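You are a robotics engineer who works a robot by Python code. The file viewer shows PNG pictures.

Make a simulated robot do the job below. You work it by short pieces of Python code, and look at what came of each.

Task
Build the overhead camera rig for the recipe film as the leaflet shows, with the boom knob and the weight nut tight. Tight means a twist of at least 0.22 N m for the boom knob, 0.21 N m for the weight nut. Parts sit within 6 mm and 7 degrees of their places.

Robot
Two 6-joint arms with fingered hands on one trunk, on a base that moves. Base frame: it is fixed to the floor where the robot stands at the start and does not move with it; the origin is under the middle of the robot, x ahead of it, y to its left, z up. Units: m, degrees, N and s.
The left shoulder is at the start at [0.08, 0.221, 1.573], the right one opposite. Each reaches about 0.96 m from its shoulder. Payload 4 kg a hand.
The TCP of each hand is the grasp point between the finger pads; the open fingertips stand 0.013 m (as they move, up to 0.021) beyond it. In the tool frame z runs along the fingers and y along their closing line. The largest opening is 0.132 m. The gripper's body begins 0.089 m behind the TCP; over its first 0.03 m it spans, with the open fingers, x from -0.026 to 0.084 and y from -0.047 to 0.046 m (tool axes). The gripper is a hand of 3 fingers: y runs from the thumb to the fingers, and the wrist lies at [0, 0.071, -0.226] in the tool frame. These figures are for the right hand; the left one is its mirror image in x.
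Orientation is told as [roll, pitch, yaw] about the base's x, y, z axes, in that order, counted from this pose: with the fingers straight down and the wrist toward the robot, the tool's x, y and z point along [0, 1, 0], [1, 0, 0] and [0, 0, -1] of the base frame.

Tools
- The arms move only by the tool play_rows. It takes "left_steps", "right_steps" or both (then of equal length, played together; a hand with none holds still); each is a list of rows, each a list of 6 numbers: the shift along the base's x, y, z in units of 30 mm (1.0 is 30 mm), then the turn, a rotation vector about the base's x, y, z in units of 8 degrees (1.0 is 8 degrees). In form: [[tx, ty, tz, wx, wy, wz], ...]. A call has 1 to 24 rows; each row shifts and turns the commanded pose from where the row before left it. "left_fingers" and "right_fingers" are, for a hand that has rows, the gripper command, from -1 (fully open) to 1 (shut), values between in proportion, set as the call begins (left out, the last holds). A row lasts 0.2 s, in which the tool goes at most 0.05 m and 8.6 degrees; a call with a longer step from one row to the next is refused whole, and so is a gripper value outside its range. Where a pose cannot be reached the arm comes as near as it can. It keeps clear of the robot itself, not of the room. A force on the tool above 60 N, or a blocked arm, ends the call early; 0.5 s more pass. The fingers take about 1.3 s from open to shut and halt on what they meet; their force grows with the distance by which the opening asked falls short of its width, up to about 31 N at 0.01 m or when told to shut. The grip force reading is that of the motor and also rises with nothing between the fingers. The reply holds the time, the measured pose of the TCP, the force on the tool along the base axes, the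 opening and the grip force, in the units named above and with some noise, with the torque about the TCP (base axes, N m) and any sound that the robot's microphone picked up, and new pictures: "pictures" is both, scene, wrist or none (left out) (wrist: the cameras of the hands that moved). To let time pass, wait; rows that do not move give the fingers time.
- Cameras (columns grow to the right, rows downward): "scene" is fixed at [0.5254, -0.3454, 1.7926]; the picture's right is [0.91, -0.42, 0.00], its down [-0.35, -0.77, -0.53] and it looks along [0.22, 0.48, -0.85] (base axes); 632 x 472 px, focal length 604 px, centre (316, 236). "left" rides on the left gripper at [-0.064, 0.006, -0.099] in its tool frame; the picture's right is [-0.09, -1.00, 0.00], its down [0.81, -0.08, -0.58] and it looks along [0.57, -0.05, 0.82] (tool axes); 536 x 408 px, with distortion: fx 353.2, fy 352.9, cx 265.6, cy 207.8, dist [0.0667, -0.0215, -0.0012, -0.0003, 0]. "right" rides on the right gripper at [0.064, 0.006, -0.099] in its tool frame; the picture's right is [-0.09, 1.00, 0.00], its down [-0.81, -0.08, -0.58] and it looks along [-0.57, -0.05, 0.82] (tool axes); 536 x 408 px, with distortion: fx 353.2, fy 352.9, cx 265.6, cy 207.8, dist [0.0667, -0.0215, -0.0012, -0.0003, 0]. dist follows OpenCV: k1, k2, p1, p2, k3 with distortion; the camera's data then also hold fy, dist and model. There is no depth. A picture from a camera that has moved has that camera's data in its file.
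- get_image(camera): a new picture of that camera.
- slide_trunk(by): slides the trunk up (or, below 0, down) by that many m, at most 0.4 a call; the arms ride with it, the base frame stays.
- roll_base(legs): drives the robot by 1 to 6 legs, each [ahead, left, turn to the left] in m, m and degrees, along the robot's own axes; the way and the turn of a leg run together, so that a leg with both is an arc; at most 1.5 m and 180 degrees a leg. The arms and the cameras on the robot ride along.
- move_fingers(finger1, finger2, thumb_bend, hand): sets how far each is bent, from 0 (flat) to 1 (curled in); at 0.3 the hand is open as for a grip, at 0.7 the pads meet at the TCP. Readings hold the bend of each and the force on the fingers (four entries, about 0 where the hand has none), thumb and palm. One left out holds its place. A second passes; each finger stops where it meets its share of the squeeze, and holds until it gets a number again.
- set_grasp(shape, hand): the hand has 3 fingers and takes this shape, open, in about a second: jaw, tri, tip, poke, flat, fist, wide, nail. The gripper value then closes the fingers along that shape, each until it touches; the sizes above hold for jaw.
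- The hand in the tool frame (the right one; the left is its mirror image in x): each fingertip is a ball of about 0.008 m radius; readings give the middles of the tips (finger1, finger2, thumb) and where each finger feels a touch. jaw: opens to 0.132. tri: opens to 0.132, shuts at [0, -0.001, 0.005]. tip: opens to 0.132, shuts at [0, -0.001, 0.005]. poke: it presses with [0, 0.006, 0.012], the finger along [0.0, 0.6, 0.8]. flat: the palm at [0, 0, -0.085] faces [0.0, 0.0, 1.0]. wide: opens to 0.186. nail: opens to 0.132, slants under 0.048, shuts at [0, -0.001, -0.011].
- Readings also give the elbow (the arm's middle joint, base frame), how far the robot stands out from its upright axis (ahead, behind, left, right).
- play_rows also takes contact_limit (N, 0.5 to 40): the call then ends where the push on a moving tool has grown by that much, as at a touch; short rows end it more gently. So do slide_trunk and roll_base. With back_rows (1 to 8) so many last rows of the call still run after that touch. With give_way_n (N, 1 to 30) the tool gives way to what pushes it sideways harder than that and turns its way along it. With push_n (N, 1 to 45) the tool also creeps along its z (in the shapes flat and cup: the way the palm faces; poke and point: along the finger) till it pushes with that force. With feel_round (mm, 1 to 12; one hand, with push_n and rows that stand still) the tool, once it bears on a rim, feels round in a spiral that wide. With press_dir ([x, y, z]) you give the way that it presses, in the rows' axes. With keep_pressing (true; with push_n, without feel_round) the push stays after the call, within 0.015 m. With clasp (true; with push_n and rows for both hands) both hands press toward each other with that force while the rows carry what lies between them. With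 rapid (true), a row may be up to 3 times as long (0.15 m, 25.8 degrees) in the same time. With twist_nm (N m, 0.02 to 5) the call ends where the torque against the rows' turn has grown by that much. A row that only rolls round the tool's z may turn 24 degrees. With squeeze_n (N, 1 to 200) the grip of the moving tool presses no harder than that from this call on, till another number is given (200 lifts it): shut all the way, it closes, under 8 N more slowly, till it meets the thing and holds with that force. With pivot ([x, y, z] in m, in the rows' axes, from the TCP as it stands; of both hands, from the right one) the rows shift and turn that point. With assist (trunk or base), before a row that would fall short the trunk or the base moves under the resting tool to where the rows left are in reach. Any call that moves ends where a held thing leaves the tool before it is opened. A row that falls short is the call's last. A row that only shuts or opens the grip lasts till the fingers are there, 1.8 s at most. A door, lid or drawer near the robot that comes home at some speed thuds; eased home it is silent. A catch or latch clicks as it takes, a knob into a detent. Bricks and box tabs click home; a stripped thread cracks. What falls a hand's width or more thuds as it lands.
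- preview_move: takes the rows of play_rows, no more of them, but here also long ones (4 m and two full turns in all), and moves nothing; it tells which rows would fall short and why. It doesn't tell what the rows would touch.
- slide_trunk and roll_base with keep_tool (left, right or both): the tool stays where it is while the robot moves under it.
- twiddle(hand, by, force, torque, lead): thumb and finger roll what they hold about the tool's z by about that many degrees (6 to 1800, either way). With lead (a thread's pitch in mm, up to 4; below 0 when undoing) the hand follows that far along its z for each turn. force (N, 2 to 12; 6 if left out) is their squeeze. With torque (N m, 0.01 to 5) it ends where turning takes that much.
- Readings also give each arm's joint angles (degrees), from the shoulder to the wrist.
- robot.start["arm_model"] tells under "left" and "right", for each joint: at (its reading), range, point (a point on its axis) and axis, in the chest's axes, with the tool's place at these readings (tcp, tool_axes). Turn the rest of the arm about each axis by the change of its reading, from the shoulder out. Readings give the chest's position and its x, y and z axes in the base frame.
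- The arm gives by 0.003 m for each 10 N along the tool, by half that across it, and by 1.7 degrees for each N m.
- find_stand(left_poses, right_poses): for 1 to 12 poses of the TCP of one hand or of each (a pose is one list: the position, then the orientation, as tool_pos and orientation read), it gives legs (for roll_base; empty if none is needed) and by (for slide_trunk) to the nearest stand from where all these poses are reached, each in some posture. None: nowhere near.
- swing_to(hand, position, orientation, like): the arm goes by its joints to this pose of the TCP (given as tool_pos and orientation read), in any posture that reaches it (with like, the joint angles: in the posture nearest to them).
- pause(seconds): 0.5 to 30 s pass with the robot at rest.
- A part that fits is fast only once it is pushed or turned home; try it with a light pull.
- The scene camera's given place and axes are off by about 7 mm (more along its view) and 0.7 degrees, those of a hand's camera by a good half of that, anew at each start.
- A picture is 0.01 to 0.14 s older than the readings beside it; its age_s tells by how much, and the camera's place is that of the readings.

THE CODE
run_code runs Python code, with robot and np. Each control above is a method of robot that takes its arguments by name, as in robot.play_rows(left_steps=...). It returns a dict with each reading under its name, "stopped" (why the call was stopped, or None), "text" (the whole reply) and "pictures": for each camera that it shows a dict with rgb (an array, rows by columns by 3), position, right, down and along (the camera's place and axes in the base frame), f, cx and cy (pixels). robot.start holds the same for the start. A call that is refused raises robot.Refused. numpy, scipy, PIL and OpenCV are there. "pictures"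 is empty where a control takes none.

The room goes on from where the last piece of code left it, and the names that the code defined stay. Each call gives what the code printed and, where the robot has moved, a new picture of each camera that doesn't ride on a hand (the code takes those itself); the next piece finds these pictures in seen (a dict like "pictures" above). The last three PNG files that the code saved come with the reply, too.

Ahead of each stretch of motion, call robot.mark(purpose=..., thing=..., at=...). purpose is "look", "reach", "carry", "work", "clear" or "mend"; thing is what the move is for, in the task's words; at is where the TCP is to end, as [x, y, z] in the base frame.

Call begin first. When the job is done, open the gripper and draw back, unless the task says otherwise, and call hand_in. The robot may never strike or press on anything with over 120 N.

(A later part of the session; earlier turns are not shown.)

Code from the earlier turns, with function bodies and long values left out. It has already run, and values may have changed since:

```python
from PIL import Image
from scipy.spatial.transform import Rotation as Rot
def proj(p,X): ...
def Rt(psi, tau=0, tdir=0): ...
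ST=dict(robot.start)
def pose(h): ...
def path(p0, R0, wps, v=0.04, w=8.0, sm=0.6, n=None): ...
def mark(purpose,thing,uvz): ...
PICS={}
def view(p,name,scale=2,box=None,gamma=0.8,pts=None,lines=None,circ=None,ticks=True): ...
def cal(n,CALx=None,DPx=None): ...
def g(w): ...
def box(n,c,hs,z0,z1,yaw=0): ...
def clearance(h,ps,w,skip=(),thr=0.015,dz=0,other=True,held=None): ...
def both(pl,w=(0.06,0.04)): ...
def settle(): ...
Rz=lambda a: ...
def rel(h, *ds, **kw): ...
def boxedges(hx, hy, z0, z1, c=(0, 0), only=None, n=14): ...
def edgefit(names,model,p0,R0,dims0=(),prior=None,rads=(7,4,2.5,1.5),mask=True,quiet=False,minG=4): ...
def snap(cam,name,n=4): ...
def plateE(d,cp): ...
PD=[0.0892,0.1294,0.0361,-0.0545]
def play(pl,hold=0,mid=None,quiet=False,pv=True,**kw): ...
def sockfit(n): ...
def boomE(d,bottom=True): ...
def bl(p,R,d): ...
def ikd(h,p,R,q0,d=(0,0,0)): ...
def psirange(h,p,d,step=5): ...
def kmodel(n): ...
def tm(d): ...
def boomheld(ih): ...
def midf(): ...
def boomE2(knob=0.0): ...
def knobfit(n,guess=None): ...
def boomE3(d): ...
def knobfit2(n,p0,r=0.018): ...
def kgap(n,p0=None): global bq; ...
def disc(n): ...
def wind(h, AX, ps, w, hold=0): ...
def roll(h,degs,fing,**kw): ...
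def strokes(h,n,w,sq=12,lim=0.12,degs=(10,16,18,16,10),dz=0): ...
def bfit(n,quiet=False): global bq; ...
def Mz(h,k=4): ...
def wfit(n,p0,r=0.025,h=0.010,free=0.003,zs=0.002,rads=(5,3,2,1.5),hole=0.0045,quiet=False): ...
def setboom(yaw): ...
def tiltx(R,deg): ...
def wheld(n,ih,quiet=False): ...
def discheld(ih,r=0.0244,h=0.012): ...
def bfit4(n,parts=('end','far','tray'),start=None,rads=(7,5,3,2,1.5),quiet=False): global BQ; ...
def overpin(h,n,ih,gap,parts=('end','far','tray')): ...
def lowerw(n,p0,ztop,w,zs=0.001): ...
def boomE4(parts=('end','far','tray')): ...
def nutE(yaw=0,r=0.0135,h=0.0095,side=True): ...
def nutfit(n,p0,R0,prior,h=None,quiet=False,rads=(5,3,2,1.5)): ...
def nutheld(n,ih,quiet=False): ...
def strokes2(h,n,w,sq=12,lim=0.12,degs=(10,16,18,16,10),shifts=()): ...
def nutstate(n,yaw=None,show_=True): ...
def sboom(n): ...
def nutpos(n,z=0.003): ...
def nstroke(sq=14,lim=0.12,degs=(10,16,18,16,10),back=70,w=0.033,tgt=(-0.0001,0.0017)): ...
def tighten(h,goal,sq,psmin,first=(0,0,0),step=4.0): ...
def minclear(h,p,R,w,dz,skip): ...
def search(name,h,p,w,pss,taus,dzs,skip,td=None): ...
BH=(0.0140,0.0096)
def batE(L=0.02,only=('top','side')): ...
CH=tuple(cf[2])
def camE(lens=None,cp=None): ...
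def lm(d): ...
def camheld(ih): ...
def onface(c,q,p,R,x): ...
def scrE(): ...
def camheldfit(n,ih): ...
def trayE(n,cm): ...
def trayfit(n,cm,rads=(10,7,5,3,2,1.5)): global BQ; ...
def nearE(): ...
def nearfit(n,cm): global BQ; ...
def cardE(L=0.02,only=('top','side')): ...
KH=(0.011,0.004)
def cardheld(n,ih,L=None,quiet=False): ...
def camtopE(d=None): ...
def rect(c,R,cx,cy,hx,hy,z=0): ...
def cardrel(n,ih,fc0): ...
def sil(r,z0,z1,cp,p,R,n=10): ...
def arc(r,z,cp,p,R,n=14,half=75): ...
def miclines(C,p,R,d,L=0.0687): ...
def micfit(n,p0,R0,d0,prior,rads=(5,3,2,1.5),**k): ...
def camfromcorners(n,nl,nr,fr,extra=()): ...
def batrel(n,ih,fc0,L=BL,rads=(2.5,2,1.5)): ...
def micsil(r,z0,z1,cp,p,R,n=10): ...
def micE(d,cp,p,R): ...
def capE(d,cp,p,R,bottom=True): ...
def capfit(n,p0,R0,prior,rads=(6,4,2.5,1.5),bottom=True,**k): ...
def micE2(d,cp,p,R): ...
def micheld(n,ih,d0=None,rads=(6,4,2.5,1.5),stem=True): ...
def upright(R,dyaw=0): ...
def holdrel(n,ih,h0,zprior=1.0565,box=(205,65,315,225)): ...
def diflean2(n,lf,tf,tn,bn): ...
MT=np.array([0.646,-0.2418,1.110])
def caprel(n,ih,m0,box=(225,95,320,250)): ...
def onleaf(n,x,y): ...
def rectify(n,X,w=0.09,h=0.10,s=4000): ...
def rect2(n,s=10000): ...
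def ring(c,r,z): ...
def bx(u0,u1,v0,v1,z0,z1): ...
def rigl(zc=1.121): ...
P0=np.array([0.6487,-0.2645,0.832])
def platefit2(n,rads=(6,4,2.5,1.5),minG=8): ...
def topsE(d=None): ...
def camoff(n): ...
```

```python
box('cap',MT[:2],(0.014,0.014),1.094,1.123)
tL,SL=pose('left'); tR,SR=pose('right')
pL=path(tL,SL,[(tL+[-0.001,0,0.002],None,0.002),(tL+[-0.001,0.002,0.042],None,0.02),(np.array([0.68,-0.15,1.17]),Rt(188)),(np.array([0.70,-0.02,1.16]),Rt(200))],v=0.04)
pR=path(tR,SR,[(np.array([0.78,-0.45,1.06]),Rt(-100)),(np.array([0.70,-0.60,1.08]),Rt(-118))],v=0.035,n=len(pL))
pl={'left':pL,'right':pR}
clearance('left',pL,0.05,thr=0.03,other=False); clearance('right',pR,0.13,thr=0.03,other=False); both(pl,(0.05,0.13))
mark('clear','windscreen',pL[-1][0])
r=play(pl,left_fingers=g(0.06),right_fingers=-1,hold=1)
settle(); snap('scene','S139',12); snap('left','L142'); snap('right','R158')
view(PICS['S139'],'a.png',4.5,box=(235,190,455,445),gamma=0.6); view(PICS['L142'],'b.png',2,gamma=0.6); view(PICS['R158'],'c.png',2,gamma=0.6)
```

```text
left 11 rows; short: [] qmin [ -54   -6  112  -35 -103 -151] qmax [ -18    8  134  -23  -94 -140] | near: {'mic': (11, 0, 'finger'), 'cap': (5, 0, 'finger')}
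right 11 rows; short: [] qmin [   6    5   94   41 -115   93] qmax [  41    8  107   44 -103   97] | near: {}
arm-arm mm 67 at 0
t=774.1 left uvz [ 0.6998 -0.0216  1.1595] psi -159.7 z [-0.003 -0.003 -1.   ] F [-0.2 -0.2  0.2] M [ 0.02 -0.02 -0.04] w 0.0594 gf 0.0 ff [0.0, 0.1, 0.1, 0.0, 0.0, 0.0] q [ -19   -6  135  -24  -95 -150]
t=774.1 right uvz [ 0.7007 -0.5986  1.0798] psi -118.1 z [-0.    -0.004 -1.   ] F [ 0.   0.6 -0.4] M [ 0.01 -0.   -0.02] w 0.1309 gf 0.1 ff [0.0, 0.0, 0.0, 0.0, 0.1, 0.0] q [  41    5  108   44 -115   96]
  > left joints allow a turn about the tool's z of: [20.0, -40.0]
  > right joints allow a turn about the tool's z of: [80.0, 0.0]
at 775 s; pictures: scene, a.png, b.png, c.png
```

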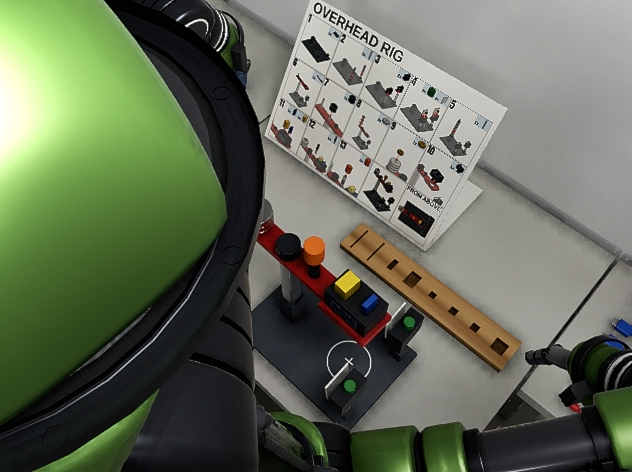

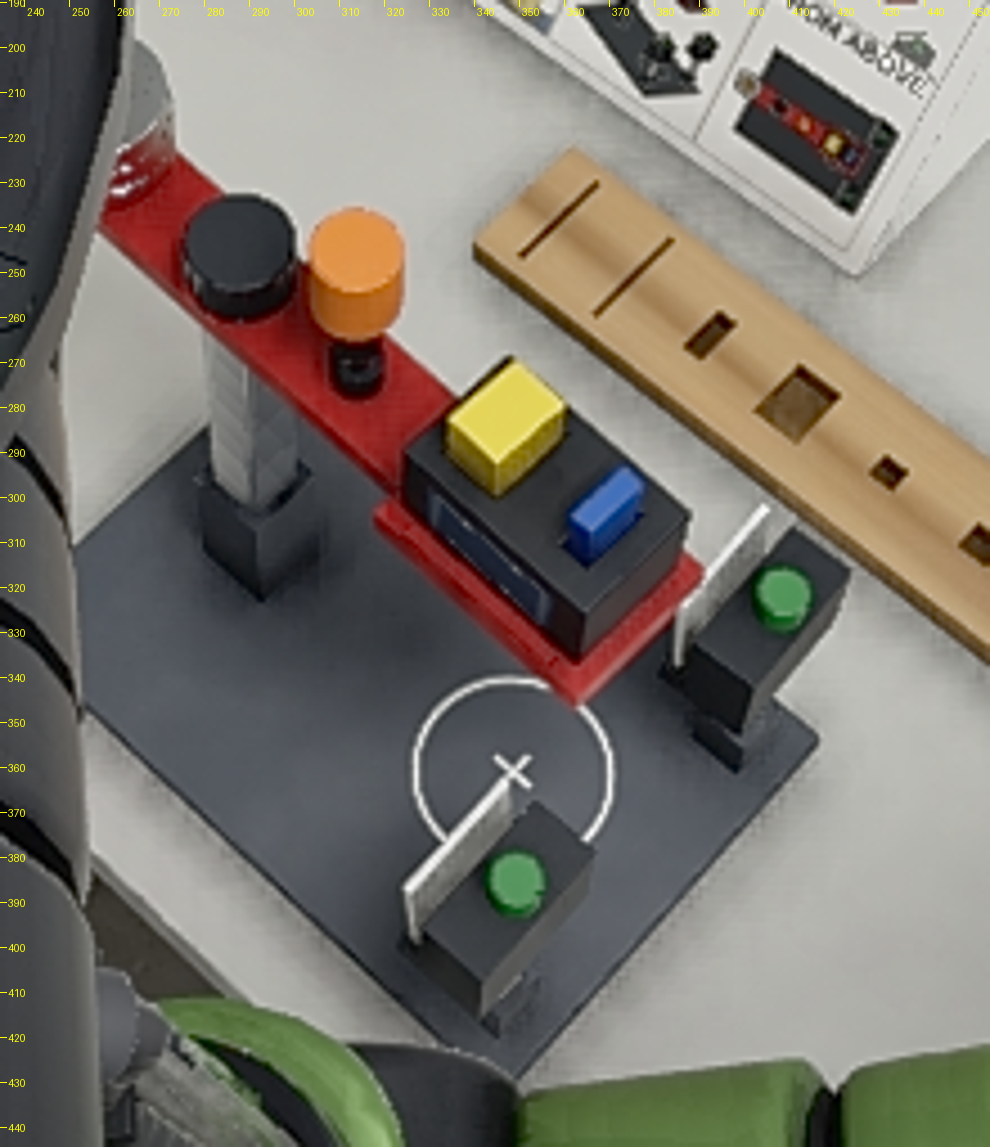

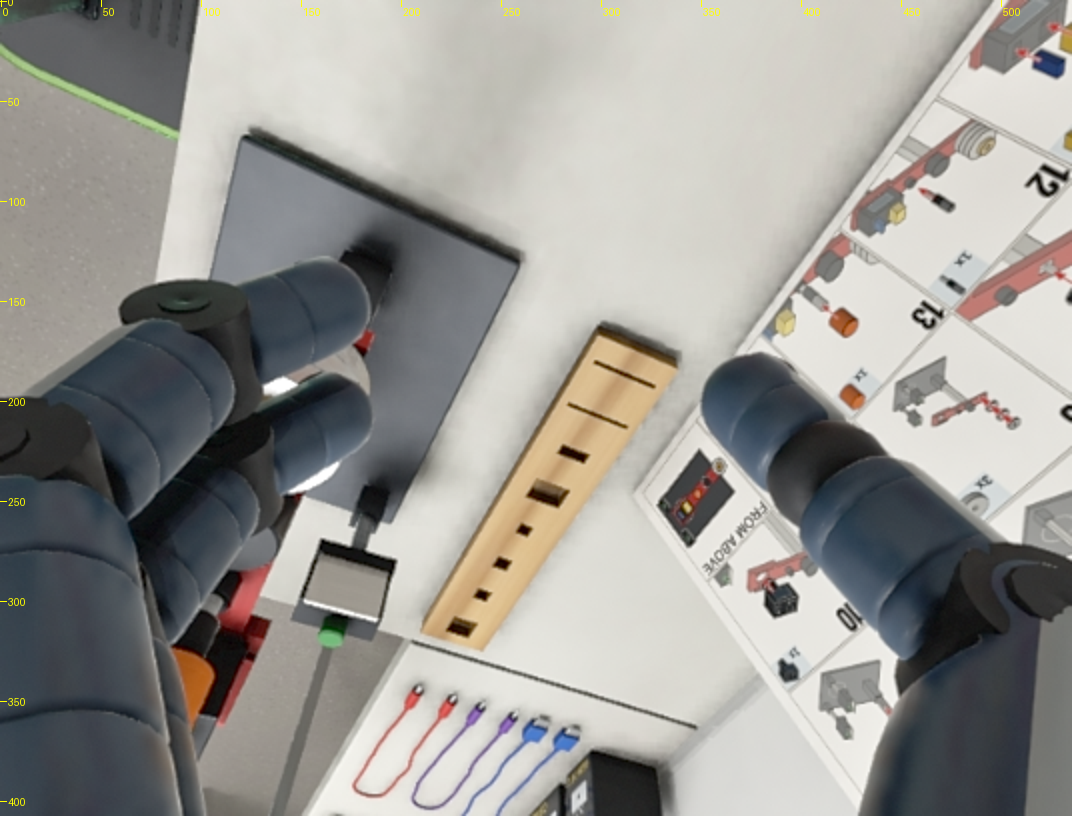

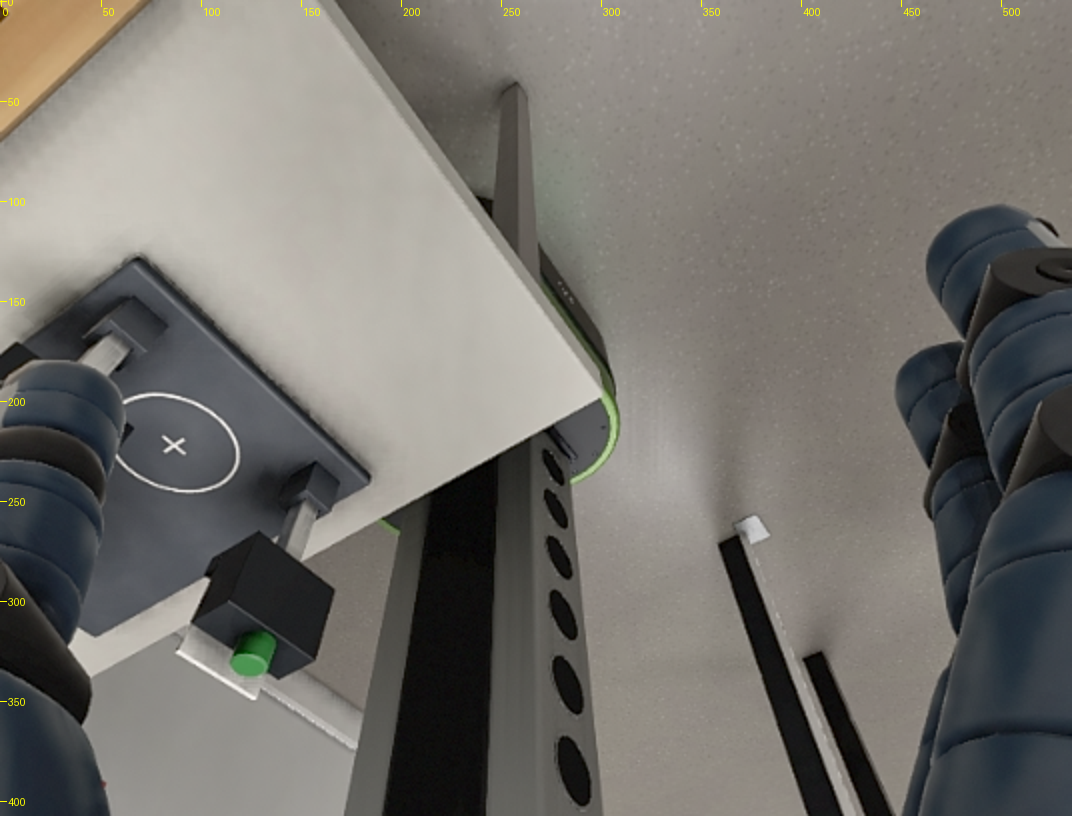

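```python
pf,cf=camoff('S139')
fcs=capfit('S139',np.array([0.6465,-0.242,1.122]),np.eye(3),lambda x,R:[R[0,2]/0.05,R[1,2]/0.05,(x[0]-0.647)/0.001,(x[1]+0.2425)/0.001],rads=(3,2,1.5),mask=False)
d=np.abs(PICS['S139']['rgb']-PICS['S138']['rgb']).mean(2); print('lamps and diffusers, change since before:',d[298:360,392:425].max().round(1),d[362:412,320:368].max().round(1))
for h in ('left','right'): clearance(h,[pose(h)],ST[h+'_grip_width'],thr=0.13,other=False)
for h in ('left','right'): print(h,ST[h+'_grip_width'],ST[h+'_finger forces'])
I0=view(dict(rgb=np.asarray(robot.start['pictures']['scene']['rgb']).astype(np.float32)),None,1.3); I1=view(PICS['S139'],None,1.3)
Image.fromarray(np.hstack([np.asarray(I0),np.asarray(I1)])).save('c.png')
```

```text
['S139'] pos [ 0.6493 -0.2643  0.8307] moved [ 0.6  0.2 -1.3] yaw 0.1 tilt [-0.  0.] dims [] n [301] rms 0.33 sd [0.2 0.2 0.6] [0.  0.  0.1]
['S139'] pos [ 0.6456 -0.3194  1.0822] moved [-1.4 -0.9 -0.3] yaw -2.1 tilt [0.3 0.3] dims [] n [124] rms 0.30 sd [0.3 0.3 0.7] [0.3 0.3 0.3]
    S139 camera in plate frame [ -3.8 -55.1 251.5] rot [-0.3  0.3 -2.2]
['S139'] pos [ 0.6468 -0.2429  1.1219] moved [ 0.3 -0.9 -0.1] yaw -0.0 tilt [0.6 0.2] dims [] n [72] rms 0.26 sd [0.7 0.7 1.7] [0.9 0.8 0.1]
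lamps and diffusers, change since before: 23.2 33.3
left 1 rows; short: [] qmin [ -18   -6  134  -23  -95 -151] qmax [ -18   -6  134  -23  -95 -151] | near: {'boom': (115, 0, 'finger'), 'bpin': (79, 0, 'finger'), 'wts': (82, 0, 'finger')}
right 1 rows; short: [] qmin [  41    5  107   43 -115   96] qmax [  41    5  107   43 -115   96] | near: {}
left 0.0594 [0.1, 0.0, 0.0, 0.0, 0.1, 0.1]
right 0.1309 [0.1, 0.1, 0.0, 0.0, 0.1, 0.1]
at 775 s; pictures: a.png, c.png
```

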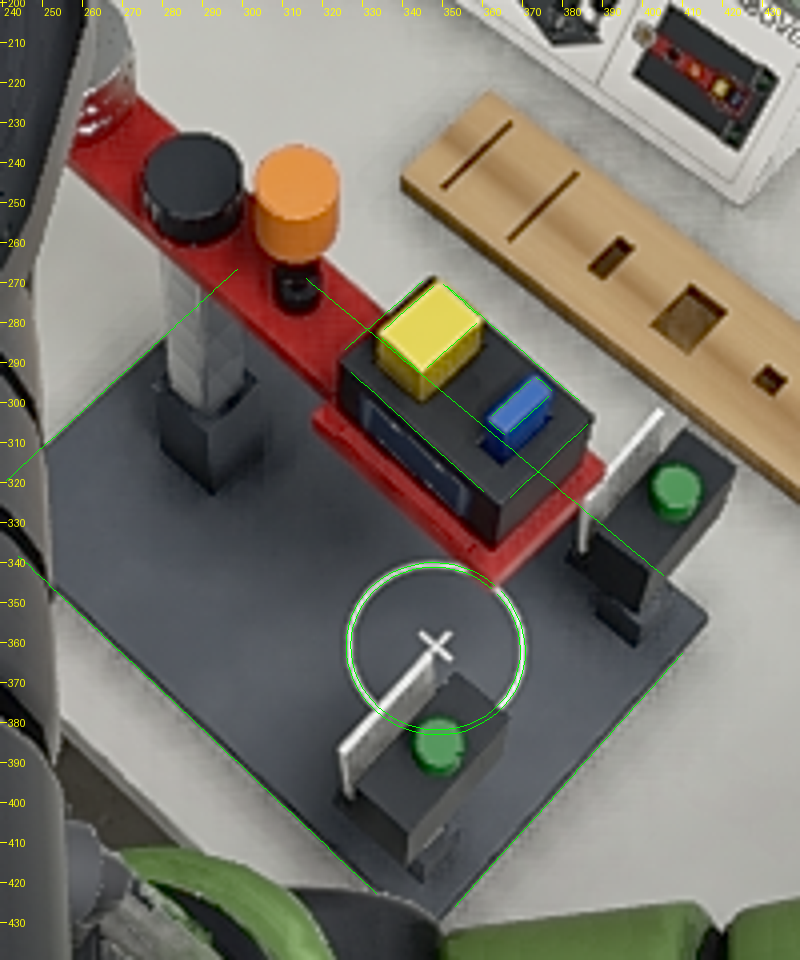

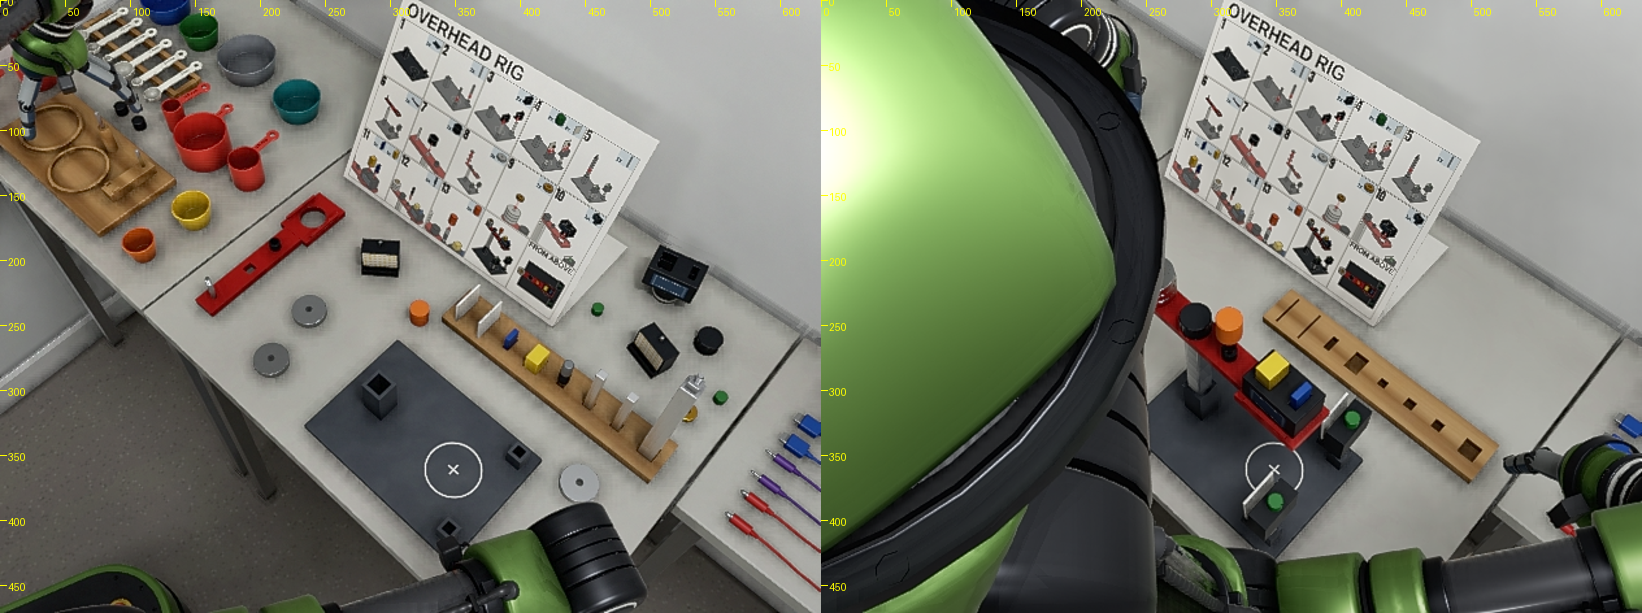

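Request:
hand_in()

```text
Handed in.
```

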